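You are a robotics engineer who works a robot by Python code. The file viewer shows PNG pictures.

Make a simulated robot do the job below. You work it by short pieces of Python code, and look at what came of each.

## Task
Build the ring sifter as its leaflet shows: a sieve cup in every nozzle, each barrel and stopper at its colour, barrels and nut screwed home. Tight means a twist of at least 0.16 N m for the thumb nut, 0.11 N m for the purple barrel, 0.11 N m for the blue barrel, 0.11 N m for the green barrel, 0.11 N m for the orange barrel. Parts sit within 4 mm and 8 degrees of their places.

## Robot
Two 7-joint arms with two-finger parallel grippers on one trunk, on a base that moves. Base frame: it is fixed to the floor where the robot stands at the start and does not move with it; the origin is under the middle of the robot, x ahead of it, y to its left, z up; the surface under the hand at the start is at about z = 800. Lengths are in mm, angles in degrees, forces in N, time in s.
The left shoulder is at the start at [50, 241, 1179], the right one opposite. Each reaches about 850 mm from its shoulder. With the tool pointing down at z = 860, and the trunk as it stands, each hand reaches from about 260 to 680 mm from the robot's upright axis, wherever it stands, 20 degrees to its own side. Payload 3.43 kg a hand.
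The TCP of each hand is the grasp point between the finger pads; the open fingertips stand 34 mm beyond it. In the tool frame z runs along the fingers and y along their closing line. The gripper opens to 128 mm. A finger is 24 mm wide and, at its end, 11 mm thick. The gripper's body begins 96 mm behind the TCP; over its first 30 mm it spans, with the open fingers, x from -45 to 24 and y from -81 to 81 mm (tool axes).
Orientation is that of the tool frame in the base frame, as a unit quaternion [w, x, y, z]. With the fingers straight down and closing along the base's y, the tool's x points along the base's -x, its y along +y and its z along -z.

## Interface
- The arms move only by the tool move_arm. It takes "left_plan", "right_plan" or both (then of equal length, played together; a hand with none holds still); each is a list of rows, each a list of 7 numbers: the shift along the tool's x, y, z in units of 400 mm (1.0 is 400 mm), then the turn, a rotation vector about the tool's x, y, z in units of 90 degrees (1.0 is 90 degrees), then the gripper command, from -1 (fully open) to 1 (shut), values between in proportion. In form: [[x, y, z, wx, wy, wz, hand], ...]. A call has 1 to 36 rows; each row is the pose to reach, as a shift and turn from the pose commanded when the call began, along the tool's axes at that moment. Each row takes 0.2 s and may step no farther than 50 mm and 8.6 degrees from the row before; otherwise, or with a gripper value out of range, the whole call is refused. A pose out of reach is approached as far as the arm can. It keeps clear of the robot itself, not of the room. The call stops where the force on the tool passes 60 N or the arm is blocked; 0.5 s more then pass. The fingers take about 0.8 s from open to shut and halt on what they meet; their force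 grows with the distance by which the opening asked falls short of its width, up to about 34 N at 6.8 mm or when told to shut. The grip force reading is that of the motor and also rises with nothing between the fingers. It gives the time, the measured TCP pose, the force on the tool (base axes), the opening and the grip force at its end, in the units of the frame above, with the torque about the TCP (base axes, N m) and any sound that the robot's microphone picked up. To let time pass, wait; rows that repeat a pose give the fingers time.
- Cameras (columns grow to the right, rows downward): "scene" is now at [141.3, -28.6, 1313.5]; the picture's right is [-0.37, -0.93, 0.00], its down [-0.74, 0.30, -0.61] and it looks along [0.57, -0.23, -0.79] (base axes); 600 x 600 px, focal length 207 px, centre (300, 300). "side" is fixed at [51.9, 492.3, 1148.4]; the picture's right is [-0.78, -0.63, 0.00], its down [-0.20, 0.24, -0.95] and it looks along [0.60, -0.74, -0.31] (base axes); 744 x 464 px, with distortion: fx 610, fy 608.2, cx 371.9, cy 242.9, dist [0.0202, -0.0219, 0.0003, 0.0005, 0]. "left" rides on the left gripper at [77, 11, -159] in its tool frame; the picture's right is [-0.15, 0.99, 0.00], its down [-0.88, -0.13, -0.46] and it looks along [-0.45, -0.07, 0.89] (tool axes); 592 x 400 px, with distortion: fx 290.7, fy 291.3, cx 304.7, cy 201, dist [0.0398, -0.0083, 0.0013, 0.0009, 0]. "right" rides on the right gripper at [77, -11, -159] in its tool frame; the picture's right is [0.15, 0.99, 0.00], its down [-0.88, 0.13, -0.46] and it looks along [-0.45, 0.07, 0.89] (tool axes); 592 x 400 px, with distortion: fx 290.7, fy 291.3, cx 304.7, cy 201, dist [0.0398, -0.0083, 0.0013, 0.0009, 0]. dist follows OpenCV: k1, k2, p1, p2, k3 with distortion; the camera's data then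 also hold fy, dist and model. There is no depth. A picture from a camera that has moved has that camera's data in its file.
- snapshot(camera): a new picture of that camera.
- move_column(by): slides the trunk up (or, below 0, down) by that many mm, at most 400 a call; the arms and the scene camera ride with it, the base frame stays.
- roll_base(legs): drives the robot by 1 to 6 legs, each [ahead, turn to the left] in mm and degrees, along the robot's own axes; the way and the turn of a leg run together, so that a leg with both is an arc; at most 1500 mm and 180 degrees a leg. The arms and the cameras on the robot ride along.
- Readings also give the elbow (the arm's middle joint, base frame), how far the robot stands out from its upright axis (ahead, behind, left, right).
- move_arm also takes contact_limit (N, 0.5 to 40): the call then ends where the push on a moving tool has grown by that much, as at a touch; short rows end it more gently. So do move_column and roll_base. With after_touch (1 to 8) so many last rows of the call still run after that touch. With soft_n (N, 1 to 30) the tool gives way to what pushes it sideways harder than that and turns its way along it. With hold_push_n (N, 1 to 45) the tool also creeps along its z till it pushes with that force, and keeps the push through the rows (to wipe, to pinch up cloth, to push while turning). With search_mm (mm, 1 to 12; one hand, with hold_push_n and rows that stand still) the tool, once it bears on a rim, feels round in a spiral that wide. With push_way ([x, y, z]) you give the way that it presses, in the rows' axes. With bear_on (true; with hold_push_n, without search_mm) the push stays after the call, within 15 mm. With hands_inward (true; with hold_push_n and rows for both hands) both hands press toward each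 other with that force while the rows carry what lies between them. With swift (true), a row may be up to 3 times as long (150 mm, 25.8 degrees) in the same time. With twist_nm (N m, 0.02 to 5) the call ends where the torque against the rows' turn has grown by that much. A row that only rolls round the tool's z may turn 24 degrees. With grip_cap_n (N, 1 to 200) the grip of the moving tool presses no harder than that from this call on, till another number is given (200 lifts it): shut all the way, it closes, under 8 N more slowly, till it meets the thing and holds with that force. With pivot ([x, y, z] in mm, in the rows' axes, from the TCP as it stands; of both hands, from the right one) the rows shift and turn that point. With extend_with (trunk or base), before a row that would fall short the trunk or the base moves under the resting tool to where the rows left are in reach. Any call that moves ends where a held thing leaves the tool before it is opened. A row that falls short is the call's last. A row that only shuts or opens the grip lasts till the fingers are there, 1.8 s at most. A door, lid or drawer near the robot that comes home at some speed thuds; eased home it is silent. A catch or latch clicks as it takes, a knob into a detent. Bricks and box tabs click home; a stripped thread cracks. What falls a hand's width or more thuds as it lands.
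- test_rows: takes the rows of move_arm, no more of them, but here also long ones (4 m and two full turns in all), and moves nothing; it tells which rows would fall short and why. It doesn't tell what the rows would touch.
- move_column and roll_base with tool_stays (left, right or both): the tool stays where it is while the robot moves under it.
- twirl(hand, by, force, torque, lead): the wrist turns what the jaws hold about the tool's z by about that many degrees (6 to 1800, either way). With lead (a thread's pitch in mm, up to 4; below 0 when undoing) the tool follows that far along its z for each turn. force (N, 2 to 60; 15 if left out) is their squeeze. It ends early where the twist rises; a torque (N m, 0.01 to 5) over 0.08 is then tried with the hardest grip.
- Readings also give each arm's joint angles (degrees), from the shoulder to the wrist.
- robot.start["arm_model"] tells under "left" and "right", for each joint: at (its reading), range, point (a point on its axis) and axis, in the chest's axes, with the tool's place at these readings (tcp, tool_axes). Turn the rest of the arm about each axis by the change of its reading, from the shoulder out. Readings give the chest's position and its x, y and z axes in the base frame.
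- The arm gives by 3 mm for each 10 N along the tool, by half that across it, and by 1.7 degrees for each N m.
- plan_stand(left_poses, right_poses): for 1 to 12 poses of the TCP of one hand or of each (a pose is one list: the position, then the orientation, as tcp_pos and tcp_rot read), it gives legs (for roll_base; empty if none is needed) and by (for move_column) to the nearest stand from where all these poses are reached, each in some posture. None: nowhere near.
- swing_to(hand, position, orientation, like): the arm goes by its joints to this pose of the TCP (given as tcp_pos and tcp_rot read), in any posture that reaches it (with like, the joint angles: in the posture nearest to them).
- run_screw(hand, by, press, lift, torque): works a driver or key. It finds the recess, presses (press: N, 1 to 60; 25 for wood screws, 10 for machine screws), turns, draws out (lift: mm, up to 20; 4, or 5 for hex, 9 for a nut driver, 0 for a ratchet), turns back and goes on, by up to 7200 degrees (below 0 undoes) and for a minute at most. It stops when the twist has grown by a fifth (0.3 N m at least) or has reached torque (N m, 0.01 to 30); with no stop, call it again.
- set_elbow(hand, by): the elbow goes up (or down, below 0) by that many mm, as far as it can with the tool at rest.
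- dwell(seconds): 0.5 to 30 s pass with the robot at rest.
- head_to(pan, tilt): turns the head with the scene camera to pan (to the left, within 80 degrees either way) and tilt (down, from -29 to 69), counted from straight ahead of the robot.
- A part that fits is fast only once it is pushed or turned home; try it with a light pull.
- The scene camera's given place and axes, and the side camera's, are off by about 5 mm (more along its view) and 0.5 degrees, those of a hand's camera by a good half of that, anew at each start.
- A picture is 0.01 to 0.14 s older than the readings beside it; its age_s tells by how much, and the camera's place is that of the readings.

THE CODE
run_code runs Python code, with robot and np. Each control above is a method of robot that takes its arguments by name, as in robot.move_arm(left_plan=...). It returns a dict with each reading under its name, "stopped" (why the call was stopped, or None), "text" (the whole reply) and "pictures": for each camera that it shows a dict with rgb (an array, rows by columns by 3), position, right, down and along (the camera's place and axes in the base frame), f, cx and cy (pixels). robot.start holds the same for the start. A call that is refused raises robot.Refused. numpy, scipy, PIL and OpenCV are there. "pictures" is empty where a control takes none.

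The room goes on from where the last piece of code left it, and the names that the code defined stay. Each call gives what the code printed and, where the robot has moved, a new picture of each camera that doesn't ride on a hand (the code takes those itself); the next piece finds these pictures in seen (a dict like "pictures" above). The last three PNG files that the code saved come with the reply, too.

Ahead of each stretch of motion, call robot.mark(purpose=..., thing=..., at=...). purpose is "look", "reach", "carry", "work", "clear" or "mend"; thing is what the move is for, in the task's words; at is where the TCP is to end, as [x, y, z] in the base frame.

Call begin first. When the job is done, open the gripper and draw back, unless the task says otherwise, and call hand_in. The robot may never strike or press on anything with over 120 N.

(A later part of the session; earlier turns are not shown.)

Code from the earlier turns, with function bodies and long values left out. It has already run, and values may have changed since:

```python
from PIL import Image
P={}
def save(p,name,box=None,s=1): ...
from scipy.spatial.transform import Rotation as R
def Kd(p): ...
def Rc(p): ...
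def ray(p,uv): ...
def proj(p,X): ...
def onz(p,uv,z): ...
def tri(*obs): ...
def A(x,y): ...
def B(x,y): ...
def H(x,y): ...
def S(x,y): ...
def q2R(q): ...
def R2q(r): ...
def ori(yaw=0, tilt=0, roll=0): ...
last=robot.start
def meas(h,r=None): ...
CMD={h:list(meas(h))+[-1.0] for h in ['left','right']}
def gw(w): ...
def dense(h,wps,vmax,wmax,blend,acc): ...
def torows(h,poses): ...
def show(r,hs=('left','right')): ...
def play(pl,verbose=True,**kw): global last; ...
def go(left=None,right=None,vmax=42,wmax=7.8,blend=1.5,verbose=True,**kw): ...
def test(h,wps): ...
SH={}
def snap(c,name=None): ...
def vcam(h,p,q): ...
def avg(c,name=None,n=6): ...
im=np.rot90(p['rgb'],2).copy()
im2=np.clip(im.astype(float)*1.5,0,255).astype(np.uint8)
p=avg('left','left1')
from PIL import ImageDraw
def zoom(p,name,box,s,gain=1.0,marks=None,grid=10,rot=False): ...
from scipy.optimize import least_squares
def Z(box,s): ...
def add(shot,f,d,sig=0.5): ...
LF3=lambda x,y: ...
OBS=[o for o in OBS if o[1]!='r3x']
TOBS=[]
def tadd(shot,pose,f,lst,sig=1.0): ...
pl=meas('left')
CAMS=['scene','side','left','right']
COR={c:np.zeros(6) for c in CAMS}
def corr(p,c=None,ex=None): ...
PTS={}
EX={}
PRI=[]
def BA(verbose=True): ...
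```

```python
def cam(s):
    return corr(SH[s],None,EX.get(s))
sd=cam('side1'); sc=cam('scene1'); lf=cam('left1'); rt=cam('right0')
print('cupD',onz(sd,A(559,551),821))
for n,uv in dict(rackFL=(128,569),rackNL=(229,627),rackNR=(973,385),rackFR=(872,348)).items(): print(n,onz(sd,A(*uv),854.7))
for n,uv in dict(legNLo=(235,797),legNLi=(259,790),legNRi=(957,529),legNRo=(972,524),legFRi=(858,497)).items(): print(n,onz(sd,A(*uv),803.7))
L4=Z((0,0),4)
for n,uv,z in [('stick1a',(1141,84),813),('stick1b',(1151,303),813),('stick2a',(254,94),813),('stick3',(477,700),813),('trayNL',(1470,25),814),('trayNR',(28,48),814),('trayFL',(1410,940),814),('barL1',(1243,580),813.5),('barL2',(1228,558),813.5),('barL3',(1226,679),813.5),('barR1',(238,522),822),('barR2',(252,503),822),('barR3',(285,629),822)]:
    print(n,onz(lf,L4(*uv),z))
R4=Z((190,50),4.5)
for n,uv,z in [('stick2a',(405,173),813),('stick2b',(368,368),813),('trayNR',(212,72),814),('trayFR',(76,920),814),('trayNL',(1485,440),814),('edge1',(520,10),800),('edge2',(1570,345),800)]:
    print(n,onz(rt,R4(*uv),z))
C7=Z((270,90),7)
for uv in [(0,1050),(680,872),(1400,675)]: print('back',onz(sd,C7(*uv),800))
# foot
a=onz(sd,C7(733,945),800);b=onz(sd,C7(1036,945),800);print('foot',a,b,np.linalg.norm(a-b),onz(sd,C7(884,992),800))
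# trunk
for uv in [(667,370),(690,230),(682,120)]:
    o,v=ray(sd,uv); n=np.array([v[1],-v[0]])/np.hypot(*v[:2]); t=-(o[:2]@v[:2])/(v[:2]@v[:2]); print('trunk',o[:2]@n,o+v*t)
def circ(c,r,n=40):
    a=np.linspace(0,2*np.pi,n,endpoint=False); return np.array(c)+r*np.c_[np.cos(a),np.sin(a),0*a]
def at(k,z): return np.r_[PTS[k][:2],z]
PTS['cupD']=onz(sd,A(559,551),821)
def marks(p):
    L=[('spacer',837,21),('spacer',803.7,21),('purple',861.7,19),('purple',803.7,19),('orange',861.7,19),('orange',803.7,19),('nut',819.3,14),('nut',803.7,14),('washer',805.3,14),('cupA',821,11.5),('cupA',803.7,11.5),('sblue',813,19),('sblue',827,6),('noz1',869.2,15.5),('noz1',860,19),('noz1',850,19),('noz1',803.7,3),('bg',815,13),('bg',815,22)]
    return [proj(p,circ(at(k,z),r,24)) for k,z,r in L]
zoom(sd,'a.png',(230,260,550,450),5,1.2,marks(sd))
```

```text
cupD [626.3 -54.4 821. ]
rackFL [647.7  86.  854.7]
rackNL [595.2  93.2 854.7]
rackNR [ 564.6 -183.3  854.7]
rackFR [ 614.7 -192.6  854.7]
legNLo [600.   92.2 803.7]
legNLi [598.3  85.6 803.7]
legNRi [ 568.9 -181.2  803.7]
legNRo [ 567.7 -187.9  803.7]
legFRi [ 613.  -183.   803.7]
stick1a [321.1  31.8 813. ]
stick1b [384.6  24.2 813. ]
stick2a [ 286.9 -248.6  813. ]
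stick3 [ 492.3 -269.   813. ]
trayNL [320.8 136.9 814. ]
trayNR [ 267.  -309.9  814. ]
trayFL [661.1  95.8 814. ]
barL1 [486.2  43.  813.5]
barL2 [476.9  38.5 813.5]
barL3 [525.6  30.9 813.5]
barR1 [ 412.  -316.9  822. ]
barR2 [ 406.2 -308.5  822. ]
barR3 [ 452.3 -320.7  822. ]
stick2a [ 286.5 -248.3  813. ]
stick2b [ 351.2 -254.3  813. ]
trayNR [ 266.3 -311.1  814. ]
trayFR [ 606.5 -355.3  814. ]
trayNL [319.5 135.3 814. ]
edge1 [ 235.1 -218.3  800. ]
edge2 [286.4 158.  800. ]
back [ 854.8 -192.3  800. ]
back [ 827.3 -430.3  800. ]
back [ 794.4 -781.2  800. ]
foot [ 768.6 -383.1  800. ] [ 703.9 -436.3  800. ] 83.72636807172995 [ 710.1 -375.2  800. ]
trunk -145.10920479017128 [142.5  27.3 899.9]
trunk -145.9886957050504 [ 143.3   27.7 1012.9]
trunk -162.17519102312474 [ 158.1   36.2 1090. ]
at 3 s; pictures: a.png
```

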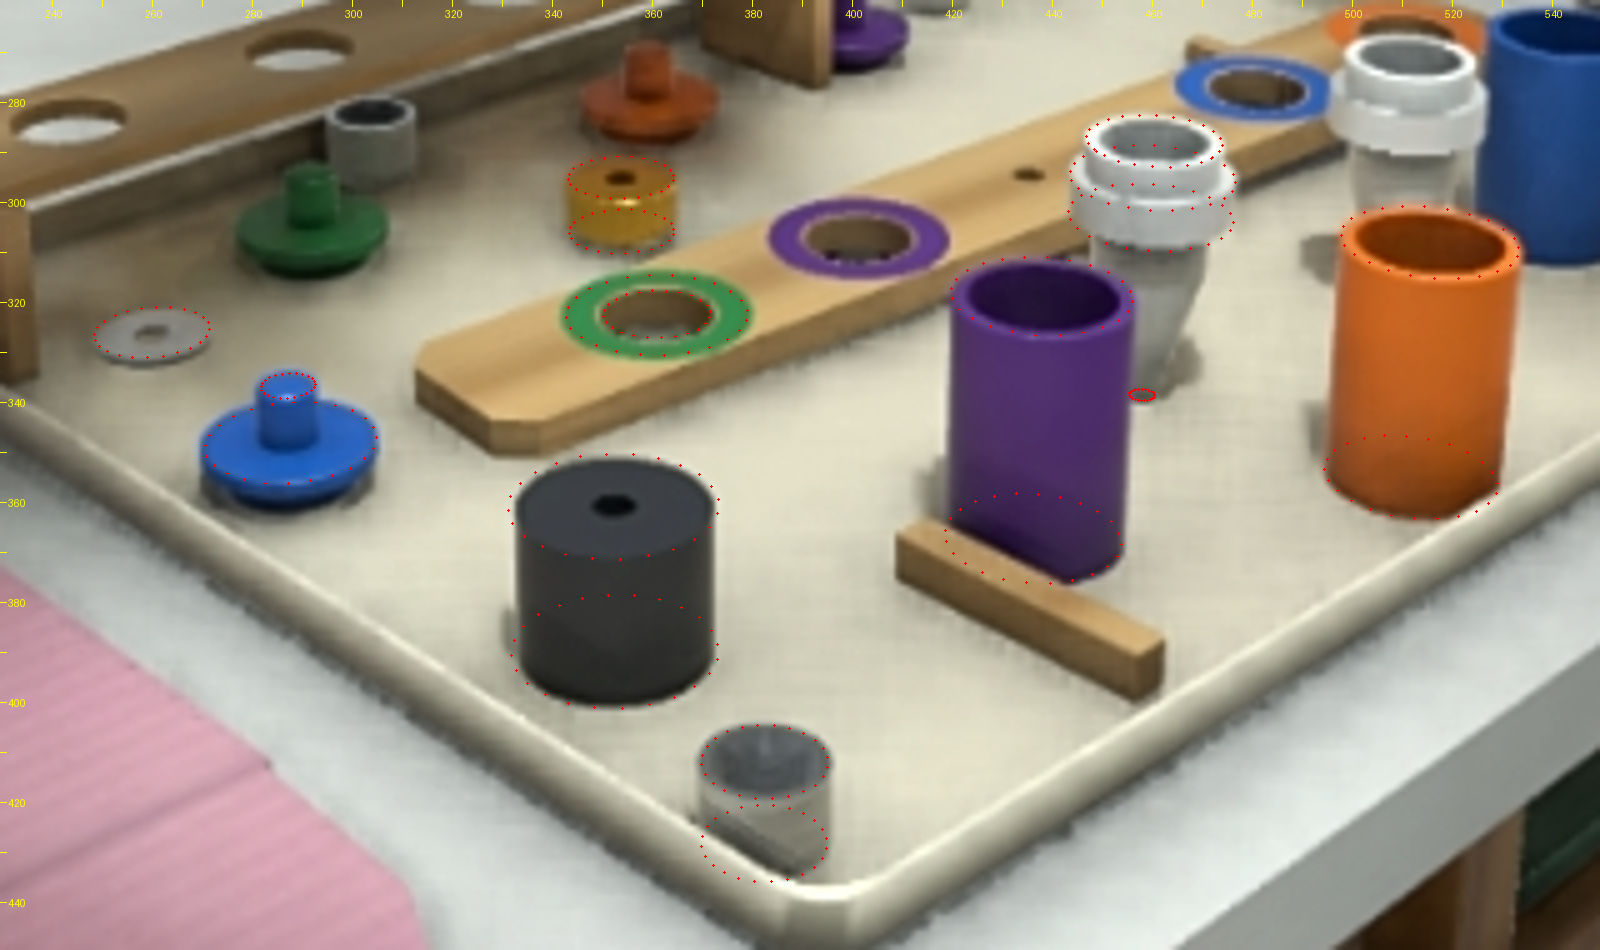

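```python
TH=-6.7
def W(u,v,z): 
    a=np.radians(TH); return np.array([u*np.cos(a)-v*np.sin(a),u*np.sin(a)+v*np.cos(a),z])
def UV(X):
    a=np.radians(TH); return np.array([X[0]*np.cos(a)+X[1]*np.sin(a),-X[0]*np.sin(a)+X[1]*np.cos(a),X[2]])
def O(yaw=0,tilt=0,flip=0,roll=0): return ori(yaw+TH,tilt,roll)*R.from_euler('z',flip,degrees=True)
for k,v in PTS.items(): print(k,UV(v),end='; ')
AM=robot.start['arm_model']
def fk(h,q):
    m=AM[h];Rm=np.eye(3);t=np.zeros(3);pts=[]
    for i in range(7):
        a=np.array(m['axis'][i]);a=a/np.linalg.norm(a);p=np.array(m['point'][i]);pts.append(Rm@p+t)
        Ri=R.from_rotvec(a*np.radians(q[i]-m['at'][i])).as_matrix()
        t=Rm@(p-Ri@p)+t;Rm=Rm@Ri
    return Rm@np.array(m['tcp'])+t,R.from_matrix(Rm@np.array(m['tool_axes']).T),np.array(pts)
def ik(h,p,r,base=(0,0,0,1180),q0=None):
    B_=R.from_euler('z',base[2],degrees=True);o=np.array([base[0],base[1],base[3]])
    pc=B_.inv().apply(p-o);rc=B_.inv()*r
    lo,hi=np.array(AM[h]['range']).T
    q0=np.array(q0 if q0 is not None else AM[h]['at'],float)
    def f(q):
        a,b,_=fk(h,q); return np.r_[a-pc,3*(rc.inv()*b).as_rotvec(degrees=True),0.01*(q-q0)[:6]]
    best=None
    for j7 in (-100,0,100):
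        s=least_squares(f,np.clip(np.r_[q0[:6],j7],lo+4,hi-4),bounds=(lo+3,hi-3),max_nfev=60)
        if best is None or s.cost<best.cost: best=s
    return best.x,round(float(np.linalg.norm(best.fun[:6])),1),B_.apply(fk(h,best.x)[2][3])+o
print()
print(fk('right',last['right_joint angles'])[0]+[0,0,1181.6],last['right_tcp_pos'])
poses={'cupD':('right',W(644,22,850),O(0,-6,180)),'foot':('right',np.array([725,-407,836]),O(-10,25,180)),'orangeB':('right',W(328,-40,870),O(0,0,180)),'washerR':('right',W(567,126,838),O(0,0,180)),'washerL':('left',W(567,126,838),O(0,0,0)),'holdO':('left',W(445,-205,865),O(-20,50,0)),'stopO':('right',W(572,-55,838),O(0,48,180)),'stopG':('left',W(568,67,838),O(0,48,180)),'barL':('left',W(481,-52,840),O(85,0,0)),'cupA':('right',W(332,160,848),O(90,0,0))}
for base in [(0,0,0,1180),(30,3,10,1180),(50,0,0,1180)]:
    print(base)
    for k,(h,p,r) in poses.items(): print('  ',k,*ik(h,p,r,base))
for uv in [(350,20),(450,35)]: print(onz(rt,uv,50))
```

```text
spacer [399.2 135.1 836.9]; barhole [478.2 -84.7 818.5]; bg [489.4  39.7 814.9]; bp [483.3 -25.  816.9]; bb [ 469.8 -174.3  820.2]; bo [ 464.2 -239.   821.7]; nut [549.6  -3.1 819.3]; washer [583.1 122.8 805.3]; purple [369.6  39.8 861.7]; orange [328.4 -42.3 861.8]; blue [ 378.4 -177.8  861.6]; noz1 [394.8 -29.5 869.2]; noz2 [ 383.8 -116.8  869.3]; noz3 [ 400.1 -247.3  869.3]; noz4 [ 602.7 -240.4  869. ]; cupA [332.4 158.6 821. ]; cupB [ 318.6 -168.5  821. ]; sblue [501.8 140.  827.2]; r1 [609.5 126.  854.7]; r2 [609.3  55.8 854.7]; r3 [609.3 -14.2 854.7]; rackc [634.7 160.6 854.4]; lstand [ 597.1 -406.2  800.2]; green [ 326.9 -246.7  861.5]; cupC [ 610.9 -192.5  821. ]; spurple [ 596.1 -139.2  827.8]; r4 [608.5 -84.2 854.7]; sgreen [595.4  63.9 827. ]; sorange [598.9 -58.4 826.6]; LL [ 407.8 -434.1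  804.1]; pintop [ 777.9 -319.6  887.5]; footc [ 781.1 -322.1  826.3]; cupD [628.4  19.  821. ]; 
[ 300.4 -596.4 1061.7] [299.2, -596.4, 1061.4]
(0, 0, 0, 1180)
   cupD [ 80.6 -12.8 -85.1   7.5 -95.8  81.   27. ] 23.3 [ 344.2 -152.9 1133.2]
   foot [ 76.9  21.1 -86.8  16.5 -98.2  53.5  14.6] 0.0 [ 338.9 -334.2 1113.8]
   orangeB [  71.9   29.9  -87.2  123.3 -106.5   93.3   99.2] 0.0 [ 315.2 -378.5 1094.5]
   washerR [ 78.6 -20.  -90.   18.4 -97.2  79.8  45.7] 4.6 [ 328.8 -116.3 1123.5]
   washerL [  84.8    5.5 -103.9   50.7  -84.9   75.6 -141.5] 0.0 [ 358.7  251.5 1146.9]
   holdO [  67.7  -20.  -103.5   80.4 -160.6   75.1  -91.3] 0.0 [ 311.6  116.8 1067.8]
   stopO [  72.6   29.4 -103.7  103.5 -160.8   75.5  100.4] 0.0 [ 315.3 -376.6 1092. ]
   stopG [  87.3    9.  -121.5   92.5 -150.6   61.7  108.6] 0.0 [ 358.   272.8 1154.9]
   barL [  85.   -12.3 -105.1   56.1  -86.2   75.7  -33.1] 0.0 [ 347.1  156.  1148.9]
   cupA [  82.4   -8.5 -100.1   84.6  -96.7   80.4 -169. ] 0.0 [ 350.6 -175.9 1136.4]
(30, 3, 10, 1180)
   cupD [ 78.7  14.8 -85.4  44.9 -94.6  87.6  46.5] 0.0 [ 426.2 -232.9 1121.9]
   foot [  69.1   55.5  -80.    60.8 -112.    57.2   37.7] 0.0 [ 341.3 -434.9 1114.8]
   orangeB [  68.5   41.3  -87.   137.3 -109.2   94.1  111.6] 0.0 [ 380.  -372.5 1090.8]
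   washerR [  77.1    7.9  -88.3   59.9 -101.    83.5   69.1] 0.0 [ 422.6 -195.9 1111.5]
   washerL [  83.8   -8.6 -104.2   42.7  -84.4   76.5 -145.3] 0.0 [ 345.5  237.1 1142.2]
   holdO [ 41.2 -20.  -90.   84.   -2.3 -70.9  63.8] 22.3 [243.4 158.7 965.8]
   stopO [  82.    40.1 -119.1  118.4 -161.    81.   117.4] 0.0 [ 394.2 -367.  1135.8]
   stopG [  86.6   -2.4 -121.1   88.6 -149.4   60.2  106.3] 0.0 [ 345.7  273.  1151.1]
   barL [  74.   -20.   -90.    56.2 -105.7   83.6  -35. ] 9.6 [ 328.3  173.7 1101.5]
   cupA [  74.1    3.5  -92.6   99.5 -106.2   89.1 -156.8] 0.0 [ 414.9 -172.9 1094.1]
(50, 0, 0, 1180)
   cupD [ 80.   -5.2 -88.   25.8 -93.3  87.   37.6] 0.0 [ 402.4 -193.3 1127.3]
   foot [  72.8   40.4  -82.5   53.8 -112.8   58.1   35.4] 0.0 [ 338.6 -426.9 1108.7]
   orangeB [  70.6   29.2  -89.2  132.1 -108.4   94.8  108.7] 0.0 [ 364.5 -375.  1087.3]
   washerR [ 77.9  -8.1 -90.9  47.7 -99.5  82.6  63.2] 0.0 [ 397.3 -177.9 1115.9]
   washerL [  86.3   12.9 -104.7   70.2  -88.1   74.2 -129.3] 0.0 [ 405.5  291.6 1155.1]
   holdO [ 36.7 -19.5 -84.9  86.1  -9.4 -84.4  64.4] 0.0 [271.9 118.9 952. ]
   stopO [  77.8   29.4 -113.1  113.3 -161.    80.8  110.8] 0.0 [ 371.1 -377.3 1113.3]
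   stopG [  89.7    8.  -125.1  102.4 -152.    68.3  117. ] 0.0 [ 409.2  267.9 1166.7]
   barL [  86.2   -8.9 -105.4   70.9  -88.7   74.8  -21.6] 0.0 [ 402.2  174.1 1154.4]
   cupA [  74.9   -8.3  -95.    93.1 -105.1   88.1 -161.1] 0.0 [ 392.9 -176.8 1099. ]
[121.1 -76.7  50. ]
[116.  287.3  50. ]
at 3 s; pictures: none, as the robot has not moved
```

```python
def tcp_from_tip(T,r,back=0): return np.array(T)-r.apply([0,0,34+back])
rG=O(-8,48,0); TG=W(597,64,814.5)
rO=O(0,52,180); TO=W(602,-58.4,815)
Lw=[(tcp_from_tip(TG,rG,130)+[15,0,20],O(-6,35,0),gw(70)),(tcp_from_tip(TG,rG,55),rG,gw(52))]
Rw=[((315,-430,1065),ori(-15,32)*R.from_euler('z',70,degrees=True),gw(100)),(W(400,-290,1020),O(-3,38,135),gw(70)),(W(450,-220,980),O(0,46,180),gw(52))]
test('left',Lw);test('right',Rw)
print(len(dense('left',Lw,42,7.8,1.5,0)),len(dense('right',Rw,42,7.8,1.5,0)))
```

```text
every row is in reach
right hand would fall short: row 11, 12, 13, 14, 15, 16, 17, 18, 19, 20, 21, 22, 23 (row 11: joint 4 at its end (1 is at the shoulder); short by 15.0 mm and 8.0 degrees; the last pose is in reach with the trunk moved by -150.0 mm; with extend_with the robot looks for a place from which the rows are in reach)
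9 24
at 3 s; pictures: scene, side
```

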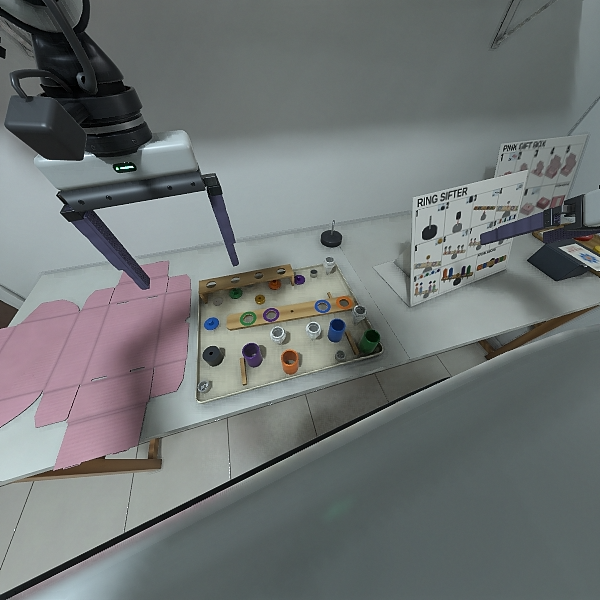

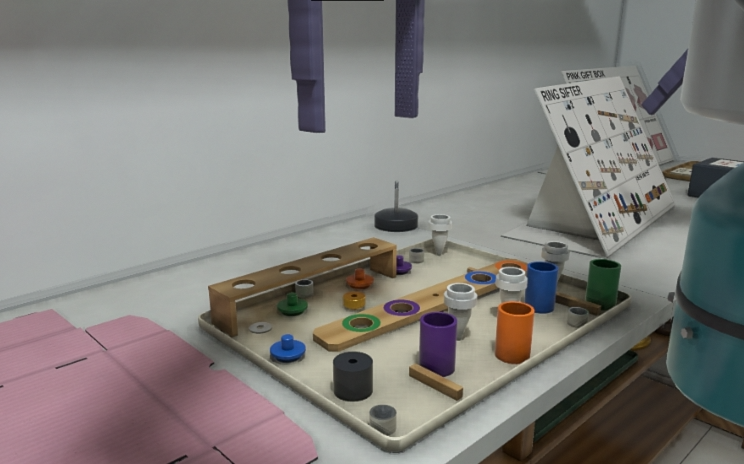

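```python
Rw=[((320,-450,1070),ori(-15,15)*R.from_euler('z',60,degrees=True),gw(100)),(W(425,-270,1030),O(-3,15,130),gw(70)),(W(495,-190,980),O(0,32,180),gw(52))]
t=test('right',Rw)
if 'every row' in t['text']:
    robot.mark(purpose='reach',thing='green and orange stoppers under the rack',at=list(Lw[-1][0]))
    go(left=Lw,right=Rw)
    p=avg('left','left2',3); p2=avg('right','right2',3)
    c=cam('left2')
    zoom(c,'a.png',(150,60,470,290),4.5,1.3,[proj(c,circ(at('sgreen',813),19)),proj(c,circ(at('sgreen',827),6.5,12)),proj(c,circ(at('cupD',821),11.5,20)),proj(c,circ(at('washer',805.3),14,20)),proj(c,PTS['r1']),proj(c,PTS['r2']),proj(c,PTS['r3'])])
    zoom(p2,'b.png',(0,0,592,400),2.5,1.2)
```

```text
every row is in reach
t 8.3 stopped: None
  left [535.2  10.  873.7] yaw/tilt/roll [-14.7  47.9  -0.3] F [0.8, 0.1, -0.2] T [0.0, 0.03, 0.03] w 51.9 gf 0.1 
      J [87.8, 19.6, -115.1, 107.2, -153.5, 63.7, -80.6] cmd-meas [1.2 0.7 0.4]
  right [ 470.2 -247.5  980.9] yaw/tilt/roll [173.3 -32.   -0. ] F [0.3, -0.3, 0.0] T [0.0, 0.03, -0.01] w 56.0 gf 0.0 
      J [76.4, 60.6, -73.8, 129.5, -123.0, 88.3, 73.0] cmd-meas [-0.7  1.  -0.9]
  > left joints allow a turn about the tool's z of: [130.0, -280.0]
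  > right joints allow a turn about the tool's z of: [120.0, -250.0]
at 8 s; pictures: scene, side, a.png, b.png
```

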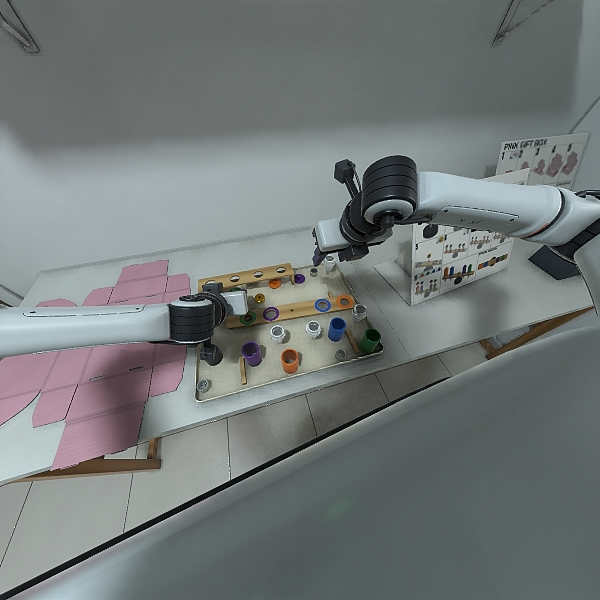

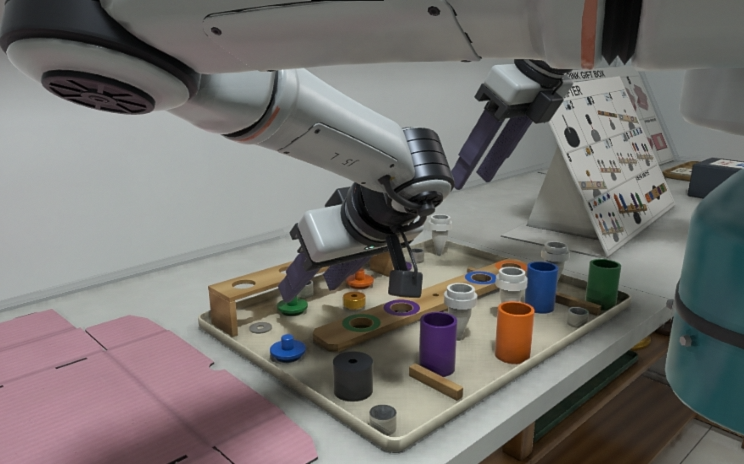

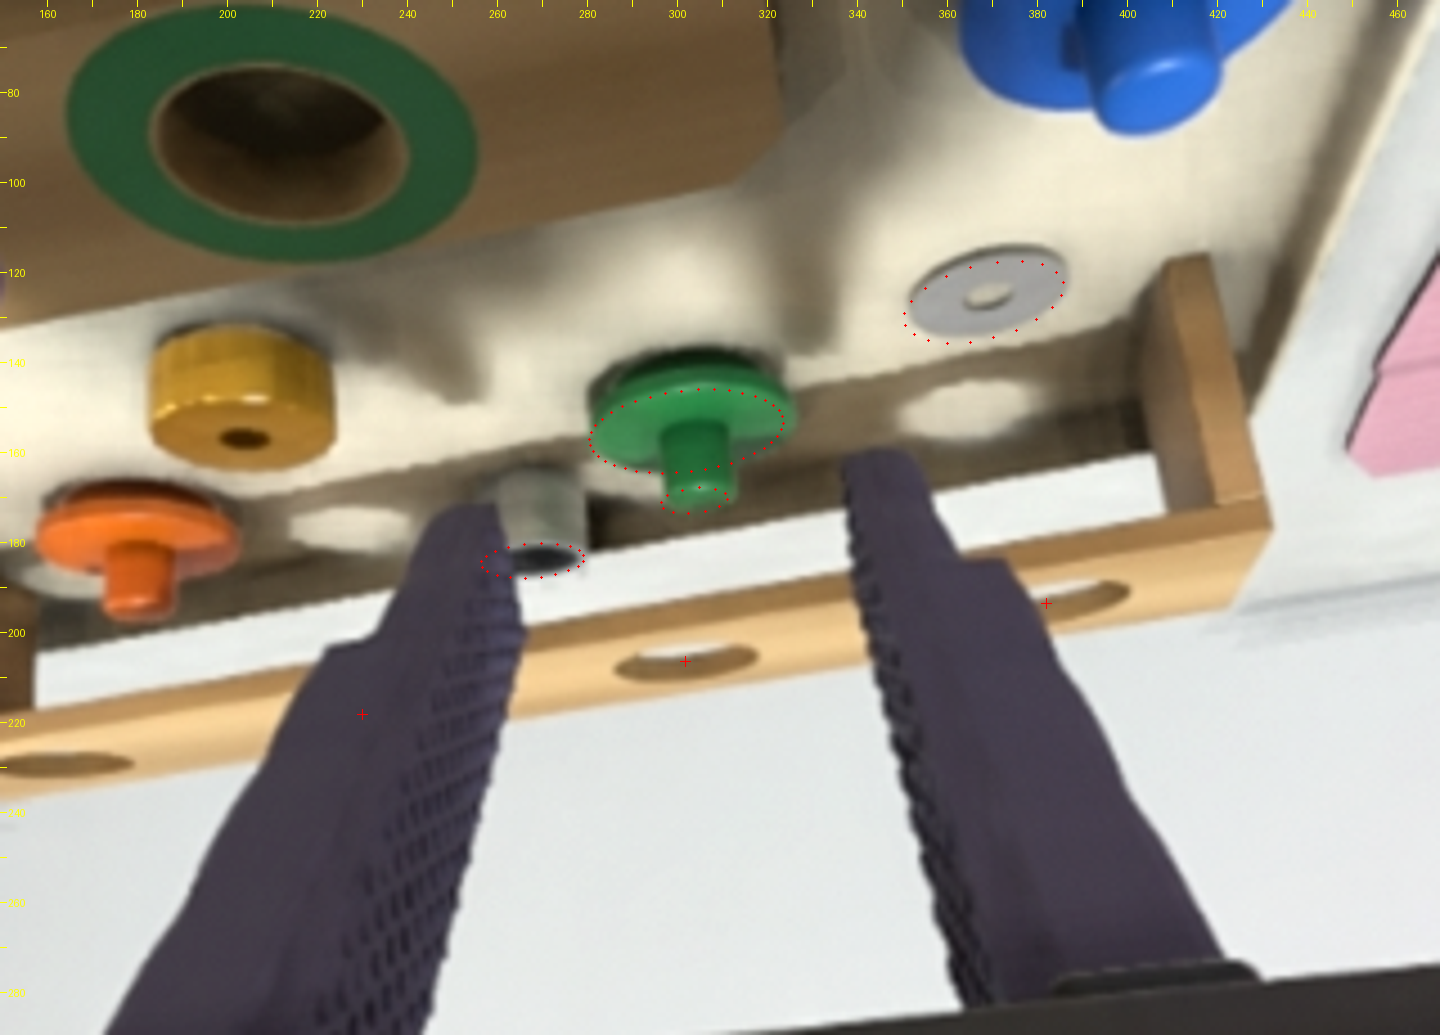

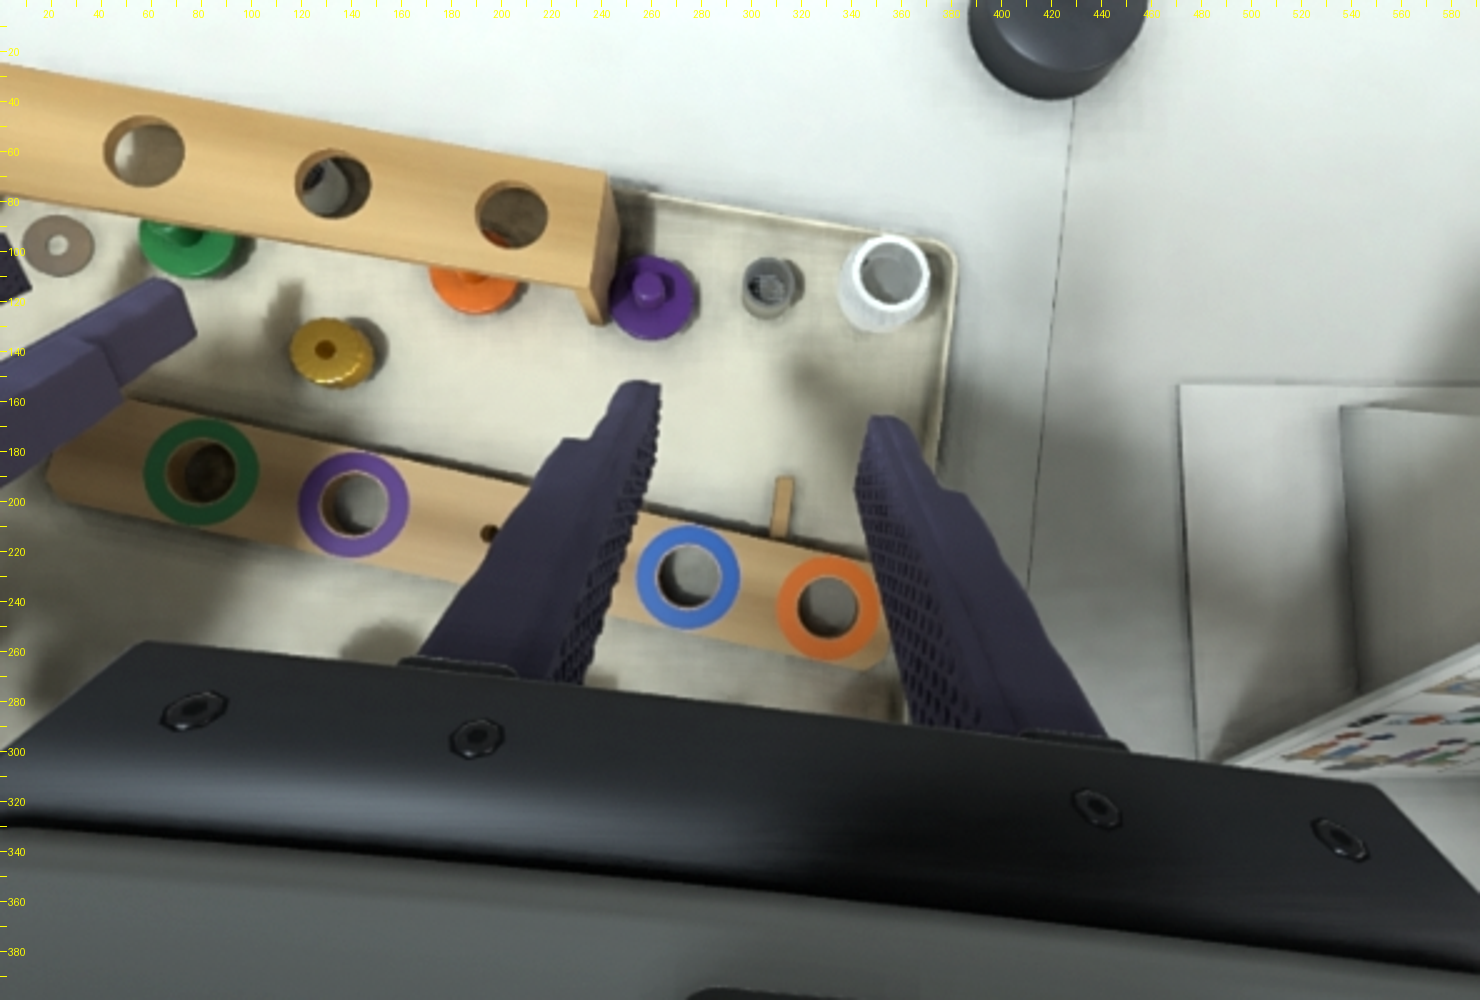

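```python
add('left2',Z((150,60),4.5),dict(nut=(245,438),washer=(988,295),sgreen=(699,500,.7),sorange=(139,612,.7),cupD=(535,559,1),r2=(687,664),r4=(66,766),sblue=(1160,96,1),bg=(279,144,.8),rackc=(1230,611,1.5)))
add('right2',Z((0,0),2.5),dict(r2=(144,151),r3=(333,184),r4=(512,215),washer=(58,245),nut=(325,349),spurple=(648,283),cupC=(769,285),noz4=(892,271),bg=(201,472),bp=(354,505),bb=(688,577),bo=(829,608),lstand=(1180,384,1)))
TOBS[:]=[(s,X,u,v,(sg if s=='side1' else 4.0)) for s,X,u,v,sg in TOBS]
import inspect
SHOTSIG=[.9,.9,.9,.1,.1,.1]
def BA(verbose=True):
    cnt={}
    for o in OBS: cnt.setdefault(o[1],[]).append(o)
    names=[k for k,v in cnt.items() if len(v)>1]
    shots=sorted({o[0] for o in OBS if o[1] in names}|{o[0] for o in TOBS})
    X0=[PTS[k] if k in PTS else tri(*[(corr(SH[o[0]]),o[2:4]) for o in cnt[k]])[0] for k in names]
    ix={k:i for i,k in enumerate(names)}
    so={s:[o for o in OBS if o[0]==s and o[1] in ix] for s in shots}
    st={s:[o for o in TOBS if o[0]==s] for s in shots}
    sg={'scene':[4,4,8,.5,.5,.5],'side':[4,4,8,.5,.5,.5],'left':[2.5,2.5,4,.3,.3,.3],'right':[2.5,2.5,4,.3,.3,.3]}
    ns=len(shots)
    SG=np.array([SHOTSIG if SH[s]['cam']!='side' else [.05,.05,.05,.005,.005,.005] for s in shots])
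    def f(x,det=False):
        C=dict(zip(CAMS,x[:24].reshape(4,6)));E=x[24:24+6*ns].reshape(-1,6);X=x[24+6*ns:].reshape(-1,3)
        res=[C[c]/sg[c] for c in CAMS]+[(E/SG).ravel()];D=[]
        for s,e in zip(shots,E):
            p=corr(SH[s],C[SH[s]['cam']],e)
            oo=so[s]+st[s]
            Y=np.array([X[ix[o[1]]] for o in so[s]]+[o[1] for o in st[s]])
            d=proj(p,Y)-np.array([o[2:4] for o in oo])
            res.append((d/np.array([o[4] for o in oo])[:,None]).ravel())
            if det: D+=[(s,o[1] if isinstance(o[1],str) else 'tool',dd) for o,dd in zip(oo,d)]
        for fn in PRI: res.append(np.atleast_1d(fn(lambda k:X[ix[k]])))
        return D if det else np.concatenate(res)
    x0=np.r_[np.concatenate([COR[c] for c in CAMS]),np.concatenate([EX.get(s,np.zeros(6)) for s in shots]),np.ravel(X0)]
    s=least_squares(f,x0,loss='soft_l1',f_scale=2,x_scale='jac',max_nfev=25)
    for c,v in zip(CAMS,s.x[:24].reshape(4,6)): COR[c]=v
    for k,v in zip(shots,s.x[24:24+6*ns].reshape(-1,6)): EX[k]=v
    for k,v in zip(names,s.x[24+6*ns:].reshape(-1,3)): PTS[k]=v
    D=f(s.x,True)
    if verbose:
        print({c:np.round(v,2).tolist() for c,v in COR.items()})
        print('rms',np.sqrt(np.mean([d@d for _,_,d in D])),[(a,b,d) for a,b,d in D if np.linalg.norm(d)>1.3])
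BA()
for k,v in PTS.items(): print(k,UV(v),end='; ')
print();print(EX)
c=cam('right2'); Zr=Z((0,0),2.5)
zr=PTS['r3'][2]
for uv in [(0,193),(300,238),(590,288),(0,63),(300,118),(606,172)]: print(UV(onz(c,Zr(*uv),zr)))
for s in ['left0','right0','leaf1','left2','right2']:
    p=SH[s]; print(s,p['tcp'][1].inv().apply(p['position']-p['tcp'][0]))
print(last['right_elbow'],last['left_elbow'])
```

```text
{'scene': [3.21, -0.69, 9.06, 0.2, -0.38, -0.38], 'side': [-1.27, 4.42, 3.28, 0.32, 0.36, 0.17], 'left': [1.35, -2.48, 0.96, -0.32, -0.09, 0.13], 'right': [1.23, 0.14, 3.9, 0.1, 0.03, 0.17]}
rms 0.7857153654675479 [('left1', 'tool', array([ 0.9, -3.1])), ('left1', 'tool', array([2.4, 1.9])), ('left1', 'tool', array([-2. , -2.2])), ('right0', 'spurple', array([-0.1,  1.6])), ('right0', 'tool', array([3.5, 0.1])), ('right0', 'tool', array([ 3.4, -0.4])), ('right0', 'tool', array([ 0.1, -2. ])), ('scene1', 'sblue', array([-1.2, -1.2])), ('side1', 'tool', array([ 1.4, -0.4]))]
spacer [398.7 134.8 837.5]; barhole [477.8 -85.3 819.1]; bg [488.6  39.4 815.6]; bp [482.8 -25.6 817.3]; bb [ 469.4 -174.9  820.9]; bo [ 463.8 -239.8  822.4]; nut [549.   -3.5 819.9]; washer [581.6 122.7 805.6]; purple [369.2  39.4 862.2]; orange [328.  -42.7 862.3]; blue [ 378.  -178.5  862.2]; noz1 [394.5 -29.9 869.8]; noz2 [ 383.5 -117.3  869.9]; noz3 [ 399.8 -248.1  869.9]; noz4 [ 602.6 -241.   869.6]; cupA [332.  158.3 821.7]; cupB [ 318.1 -169.2  821.7]; sblue [501.1 139.8 828.2]; r1 [608.6 125.6 855.4]; r2 [608.5  55.5 855.6]; r3 [608.3 -14.5 855.4]; rackc [633.5 160.2 855.7]; lstand [ 597.3 -408.2  800.5]; green [ 326.6 -247.5  862.1]; cupC [ 609.4 -193.5  821.6]; spurple [ 597.5 -139.8  828.3]; r4 [608.  -84.6 855.4]; sgreen [593.7  64.3 828.2]; sorange [598.2 -59.2 827.5]; LL [ 407.4 -435.2  805.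 ]; pintop [ 776.8 -319.8  888.5]; footc [ 779.9 -322.4  827.4]; cupD [627.   19.1 821.8]; 
{'leaf1': array([ 0.3, -0. , -0.3, -0. , -0. , -0. ]), 'left1': array([ 0.3, -0.3, -0.8, -0. , -0.1,  0. ]), 'right0': array([ 0.1,  0. , -0.1,  0. ,  0.1,  0. ]), 'scene1': array([ 0.2, -0. ,  0.1,  0. , -0. , -0. ]), 'side1': array([-0.,  0.,  0.,  0.,  0.,  0.]), 'left2': array([-0.2, -0. ,  0.8,  0. ,  0. , -0. ]), 'right2': array([-0.3,  0. ,  0.5, -0. , -0. ,  0. ])}
[583.  102.2 855.4]
[584.2  -6.  855.4]
[ 582.4 -120.1  855.4]
[633.7 111.9 855.4]
[632.6   1.9 855.4]
[ 632.1 -119.7  855.4]
left0 [  75.8   12.2 -158.9]
right0 [  78.   -12.8 -159.1]
leaf1 [  76.2  -12.7 -159.3]
left2 [  77.9   12.3 -159.4]
right2 [  76.8   -9.1 -158.7]
[214.0, -499.1, 1141.5] [349.1, 327.7, 1158.1]
at 8 s; pictures: none, as the robot has not moved
```

```python
TG=W(597,64.3,815.0)
robot.mark(purpose='reach',thing='green stopper',at=list(tcp_from_tip(TG,rG)))
r=go(left=[(tcp_from_tip(TG,rG),rG,gw(52))],vmax=15,contact_limit=4)
if not r['stopped']:
    r=play({'left':[(CMD['left'][0],rG,1.0)]},grip_cap_n=12)
p=avg('left','left3',2)
zoom(p,'a.png',(150,60,470,290),4,1.3)
```

```text
t 11.1 stopped: None
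  left [575.5   1.3 837.7] yaw/tilt/roll [-14.8  47.9  -0.1] F [0.0, -0.4, -0.2] T [0.03, 0.01, 0.02] w 51.9 gf 0.2 
      J [83.7, 15.7, -115.9, 94.2, -154.6, 56.0, -82.7] cmd-meas [ 0.5 -0.7  0.1]
  > left joints allow a turn about the tool's z of: [120.0, -280.0]
t 14.8 stopped: None
  left [575.3   1.1 837.9] yaw/tilt/roll [-14.8  47.9  -0.1] F [-0.3, 0.5, -0.8] T [0.02, 0.04, 0.01] w 0.2 gf 19.3 
      J [83.6, 15.6, -115.9, 94.3, -154.7, 56.1, -82.7] cmd-meas [ 0.7 -0.5 -0.1]
  > left joints allow a turn about the tool's z of: [120.0, -280.0]
at 15 s; pictures: scene, side, a.png
```

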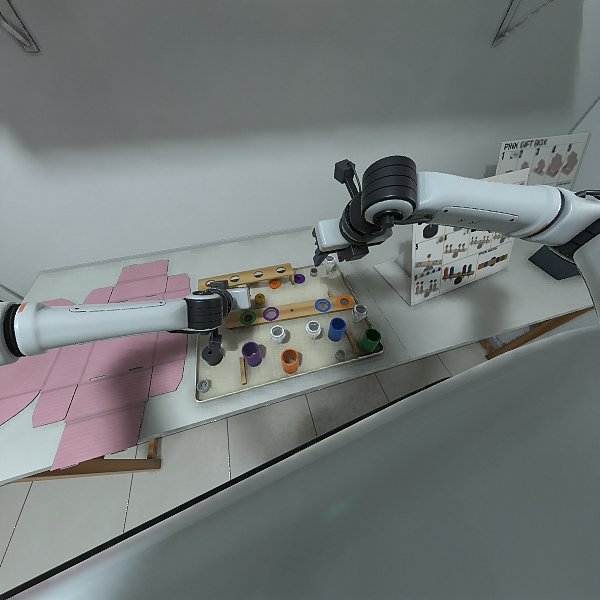

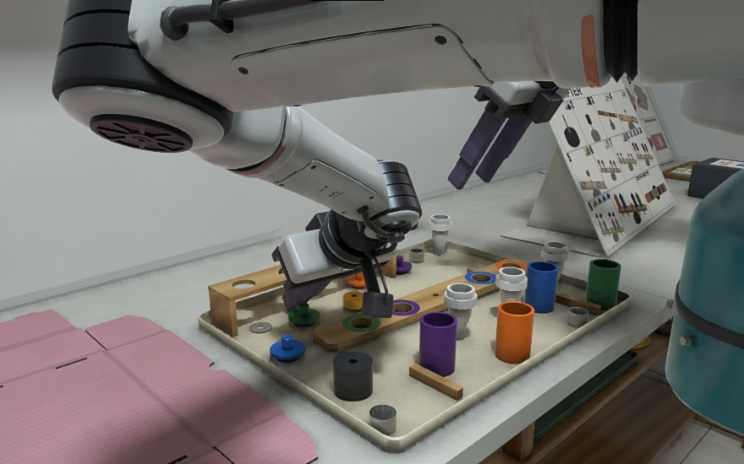

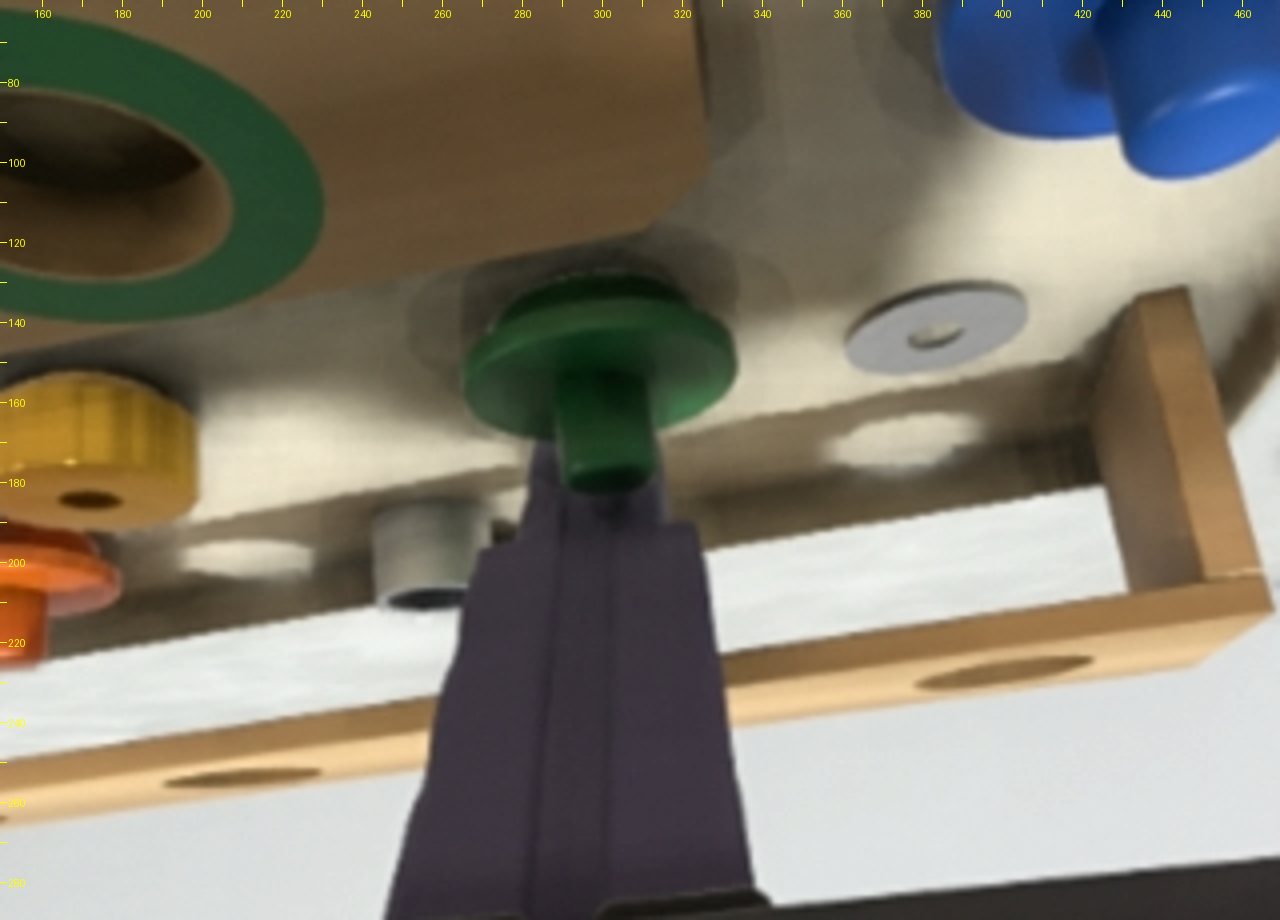

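```python
add('left3',Z((150,60),4),dict(nut=(90,499),washer=(935,335),r1=(1005,671),r3=(243,778),sblue=(1205,133,1.5),rackc=(1197,665,1.5)))
BA(); 
c=cam('left3'); s3=avg('side','side3',3); s3=corr(s3)
print(UV(onz(c,Z((150,60),4)(606,478),828)))
p,q=meas('left')
F=[[x,y,z] for x in(-12,12) for y in(-11,11) for z in (34,)]
zoom(s3,'a.png',(250,250,370,345),12,1.6,[proj(s3,p+q.apply(x)) for x in F]+[proj(s3,circ(at('sgreen',813.5),19))])
zoom(c,'b.png',(240,110,360,230),9,2.5,[proj(c,p+q.apply(x)) for x in F])
```

```text
{'scene': [3.23, -0.71, 9.16, 0.2, -0.38, -0.37], 'side': [-1.18, 4.38, 3.61, 0.31, 0.36, 0.17], 'left': [1.23, -2.81, 1.24, -0.3, -0.07, 0.14], 'right': [1.24, 0.21, 3.91, 0.09, 0.03, 0.18]}
rms 0.770102068592535 [('left1', 'tool', array([ 0.9, -2.9])), ('left1', 'tool', array([2.4, 2. ])), ('left1', 'tool', array([-1.8, -2. ])), ('right0', 'spurple', array([-0.1,  1.6])), ('right0', 'tool', array([ 3.4, -0. ])), ('right0', 'tool', array([ 3.3, -0.5])), ('right0', 'tool', array([ 0.1, -2.1])), ('scene1', 'sblue', array([-1.1, -1.3])), ('side1', 'tool', array([ 1.3, -0.4]))]
[557.8  72.9 828. ]
at 15 s; pictures: a.png, b.png
```

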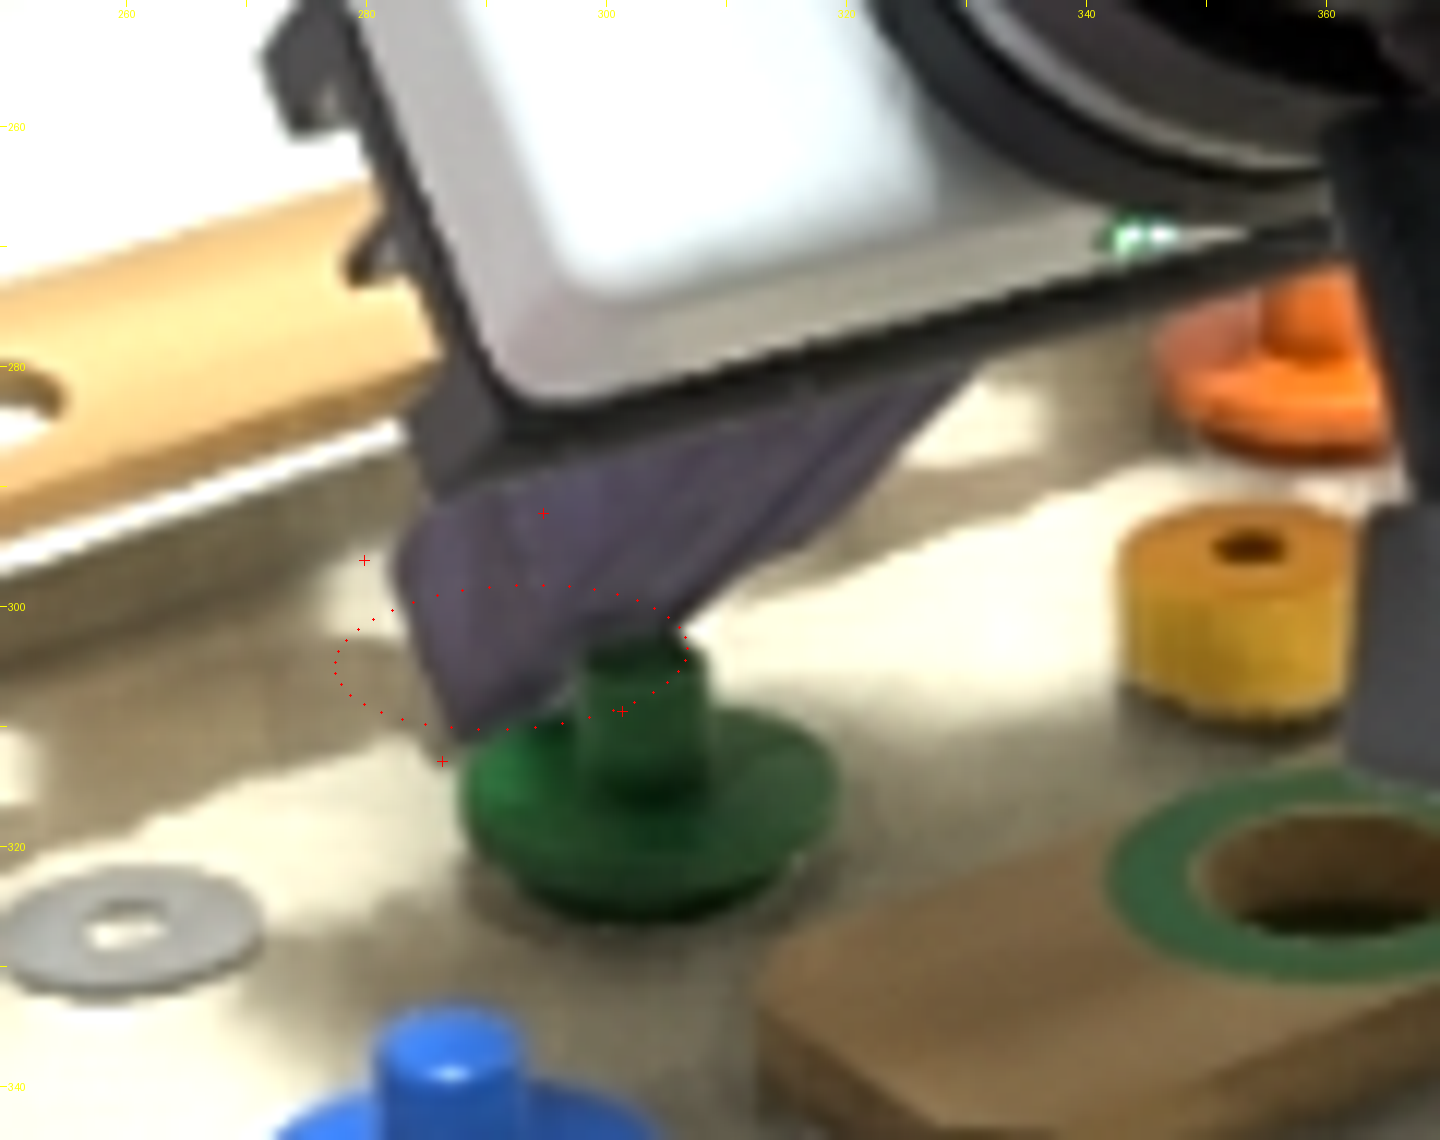

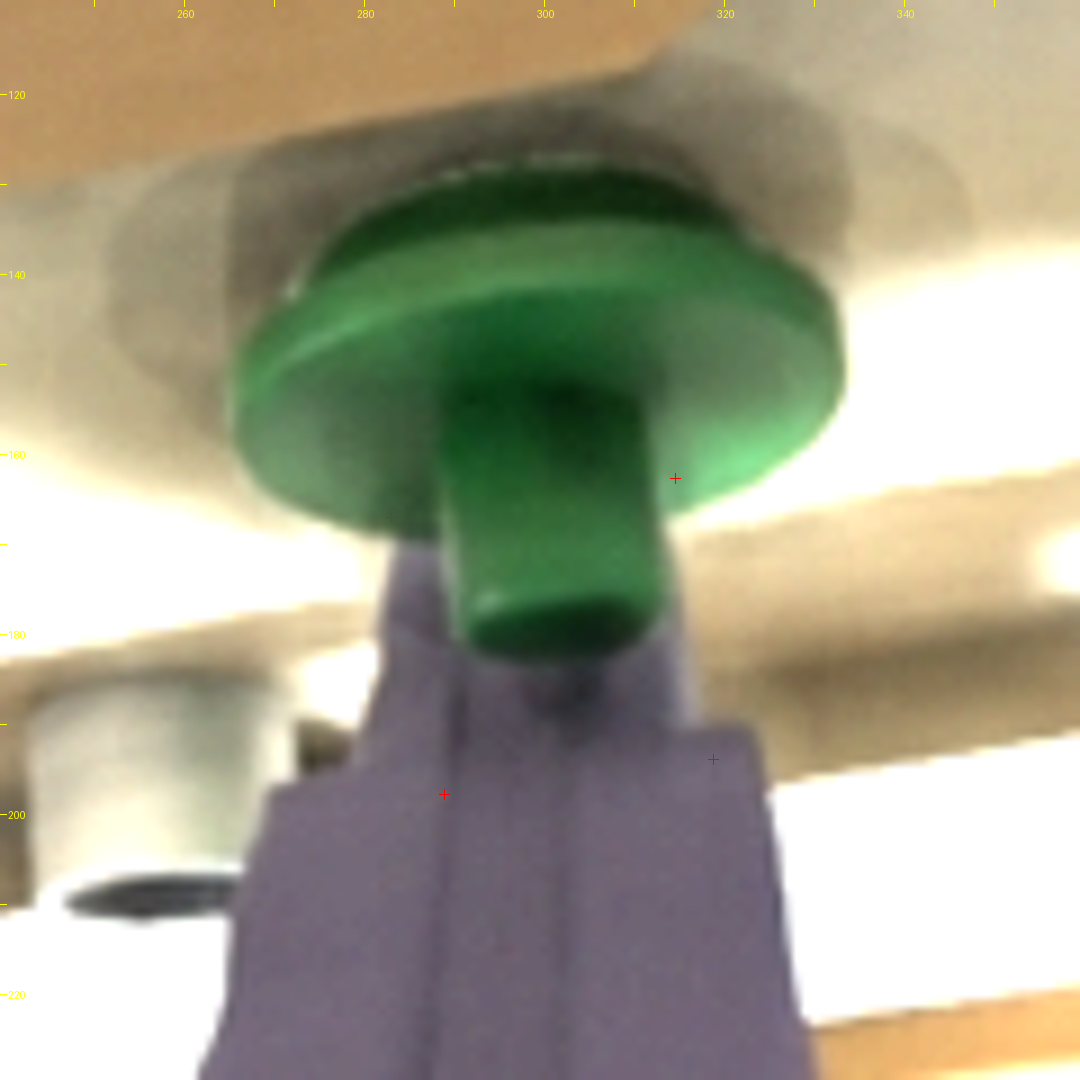

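```python
for o in list(OBS):
    if o[1]=='sgreen': OBS[OBS.index(o)]=(o[0],'sgreen_old',*o[2:])
PTS['sgreen_old']=PTS['sgreen']; PTS['sgreen']=W(559,73,828)
p0=CMD['left'][0]
Lw=[(p0+rG.apply([-2,0,-55]),rG,1.0,30),(W(490,150,970),O(20,25,0),gw(40)),(W(480,190,1000),O(60,0,0),gw(68))]
rO=O(0,55,180); TO=W(606.5,-59.2,815.6)
pre=tcp_from_tip(TO,rO,55)
Rw=[(None,None,None),(W(505,-150,960),O(0,40,180),gw(52),12),(pre+W(-8,-5,18),O(0,52,180),gw(52),25),(pre,rO,gw(52),20)]
a=test('left',Lw);b=test('right',Rw)
if 'every row' in a['text'] and 'every row' in b['text']:
    robot.mark(purpose='reach',thing='orange stopper under the rack',at=list(pre))
    go(left=Lw,right=Rw)
    p=avg('right','right4',3); c=cam('right4')
    zoom(c,'a.png',(130,40,480,290),4,1.1,[proj(c,circ(at('sorange',814),19)),proj(c,PTS['r4']),proj(c,PTS['r3']),proj(c,PTS['nut']),proj(c,PTS['spurple']),proj(c,PTS['barhole'])])
```

```text
every row is in reach
every row is in reach
t 18.6 stopped: None
  left [ 499.3  132.5 1000.5] yaw/tilt/roll [53.3 -0.1  0.1] F [1.1, -0.4, 0.1] T [-0.01, 0.0, 0.0] w 68.0 gf 0.0 
      J [99.0, 29.8, -92.0, 88.2, -82.2, 92.7, -68.3] cmd-meas [-0.4  0.2 -0.5]
  right [ 524.5 -122.7  866.6] yaw/tilt/roll [172.7 -55.1  -0.3] F [0.4, 0.6, 0.3] T [0.03, 0.02, 0.02] w 52.0 gf 0.0 
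      J [84.8, 27.0, -119.6, 115.2, -163.6, 83.4, 117.7] cmd-meas [-1.5  1.6  0. ]
  > left joints allow a turn about the tool's z of: [100.0, -240.0]
  > right joints allow a turn about the tool's z of: [50.0, -310.0]
at 19 s; pictures: scene, side, a.png
```

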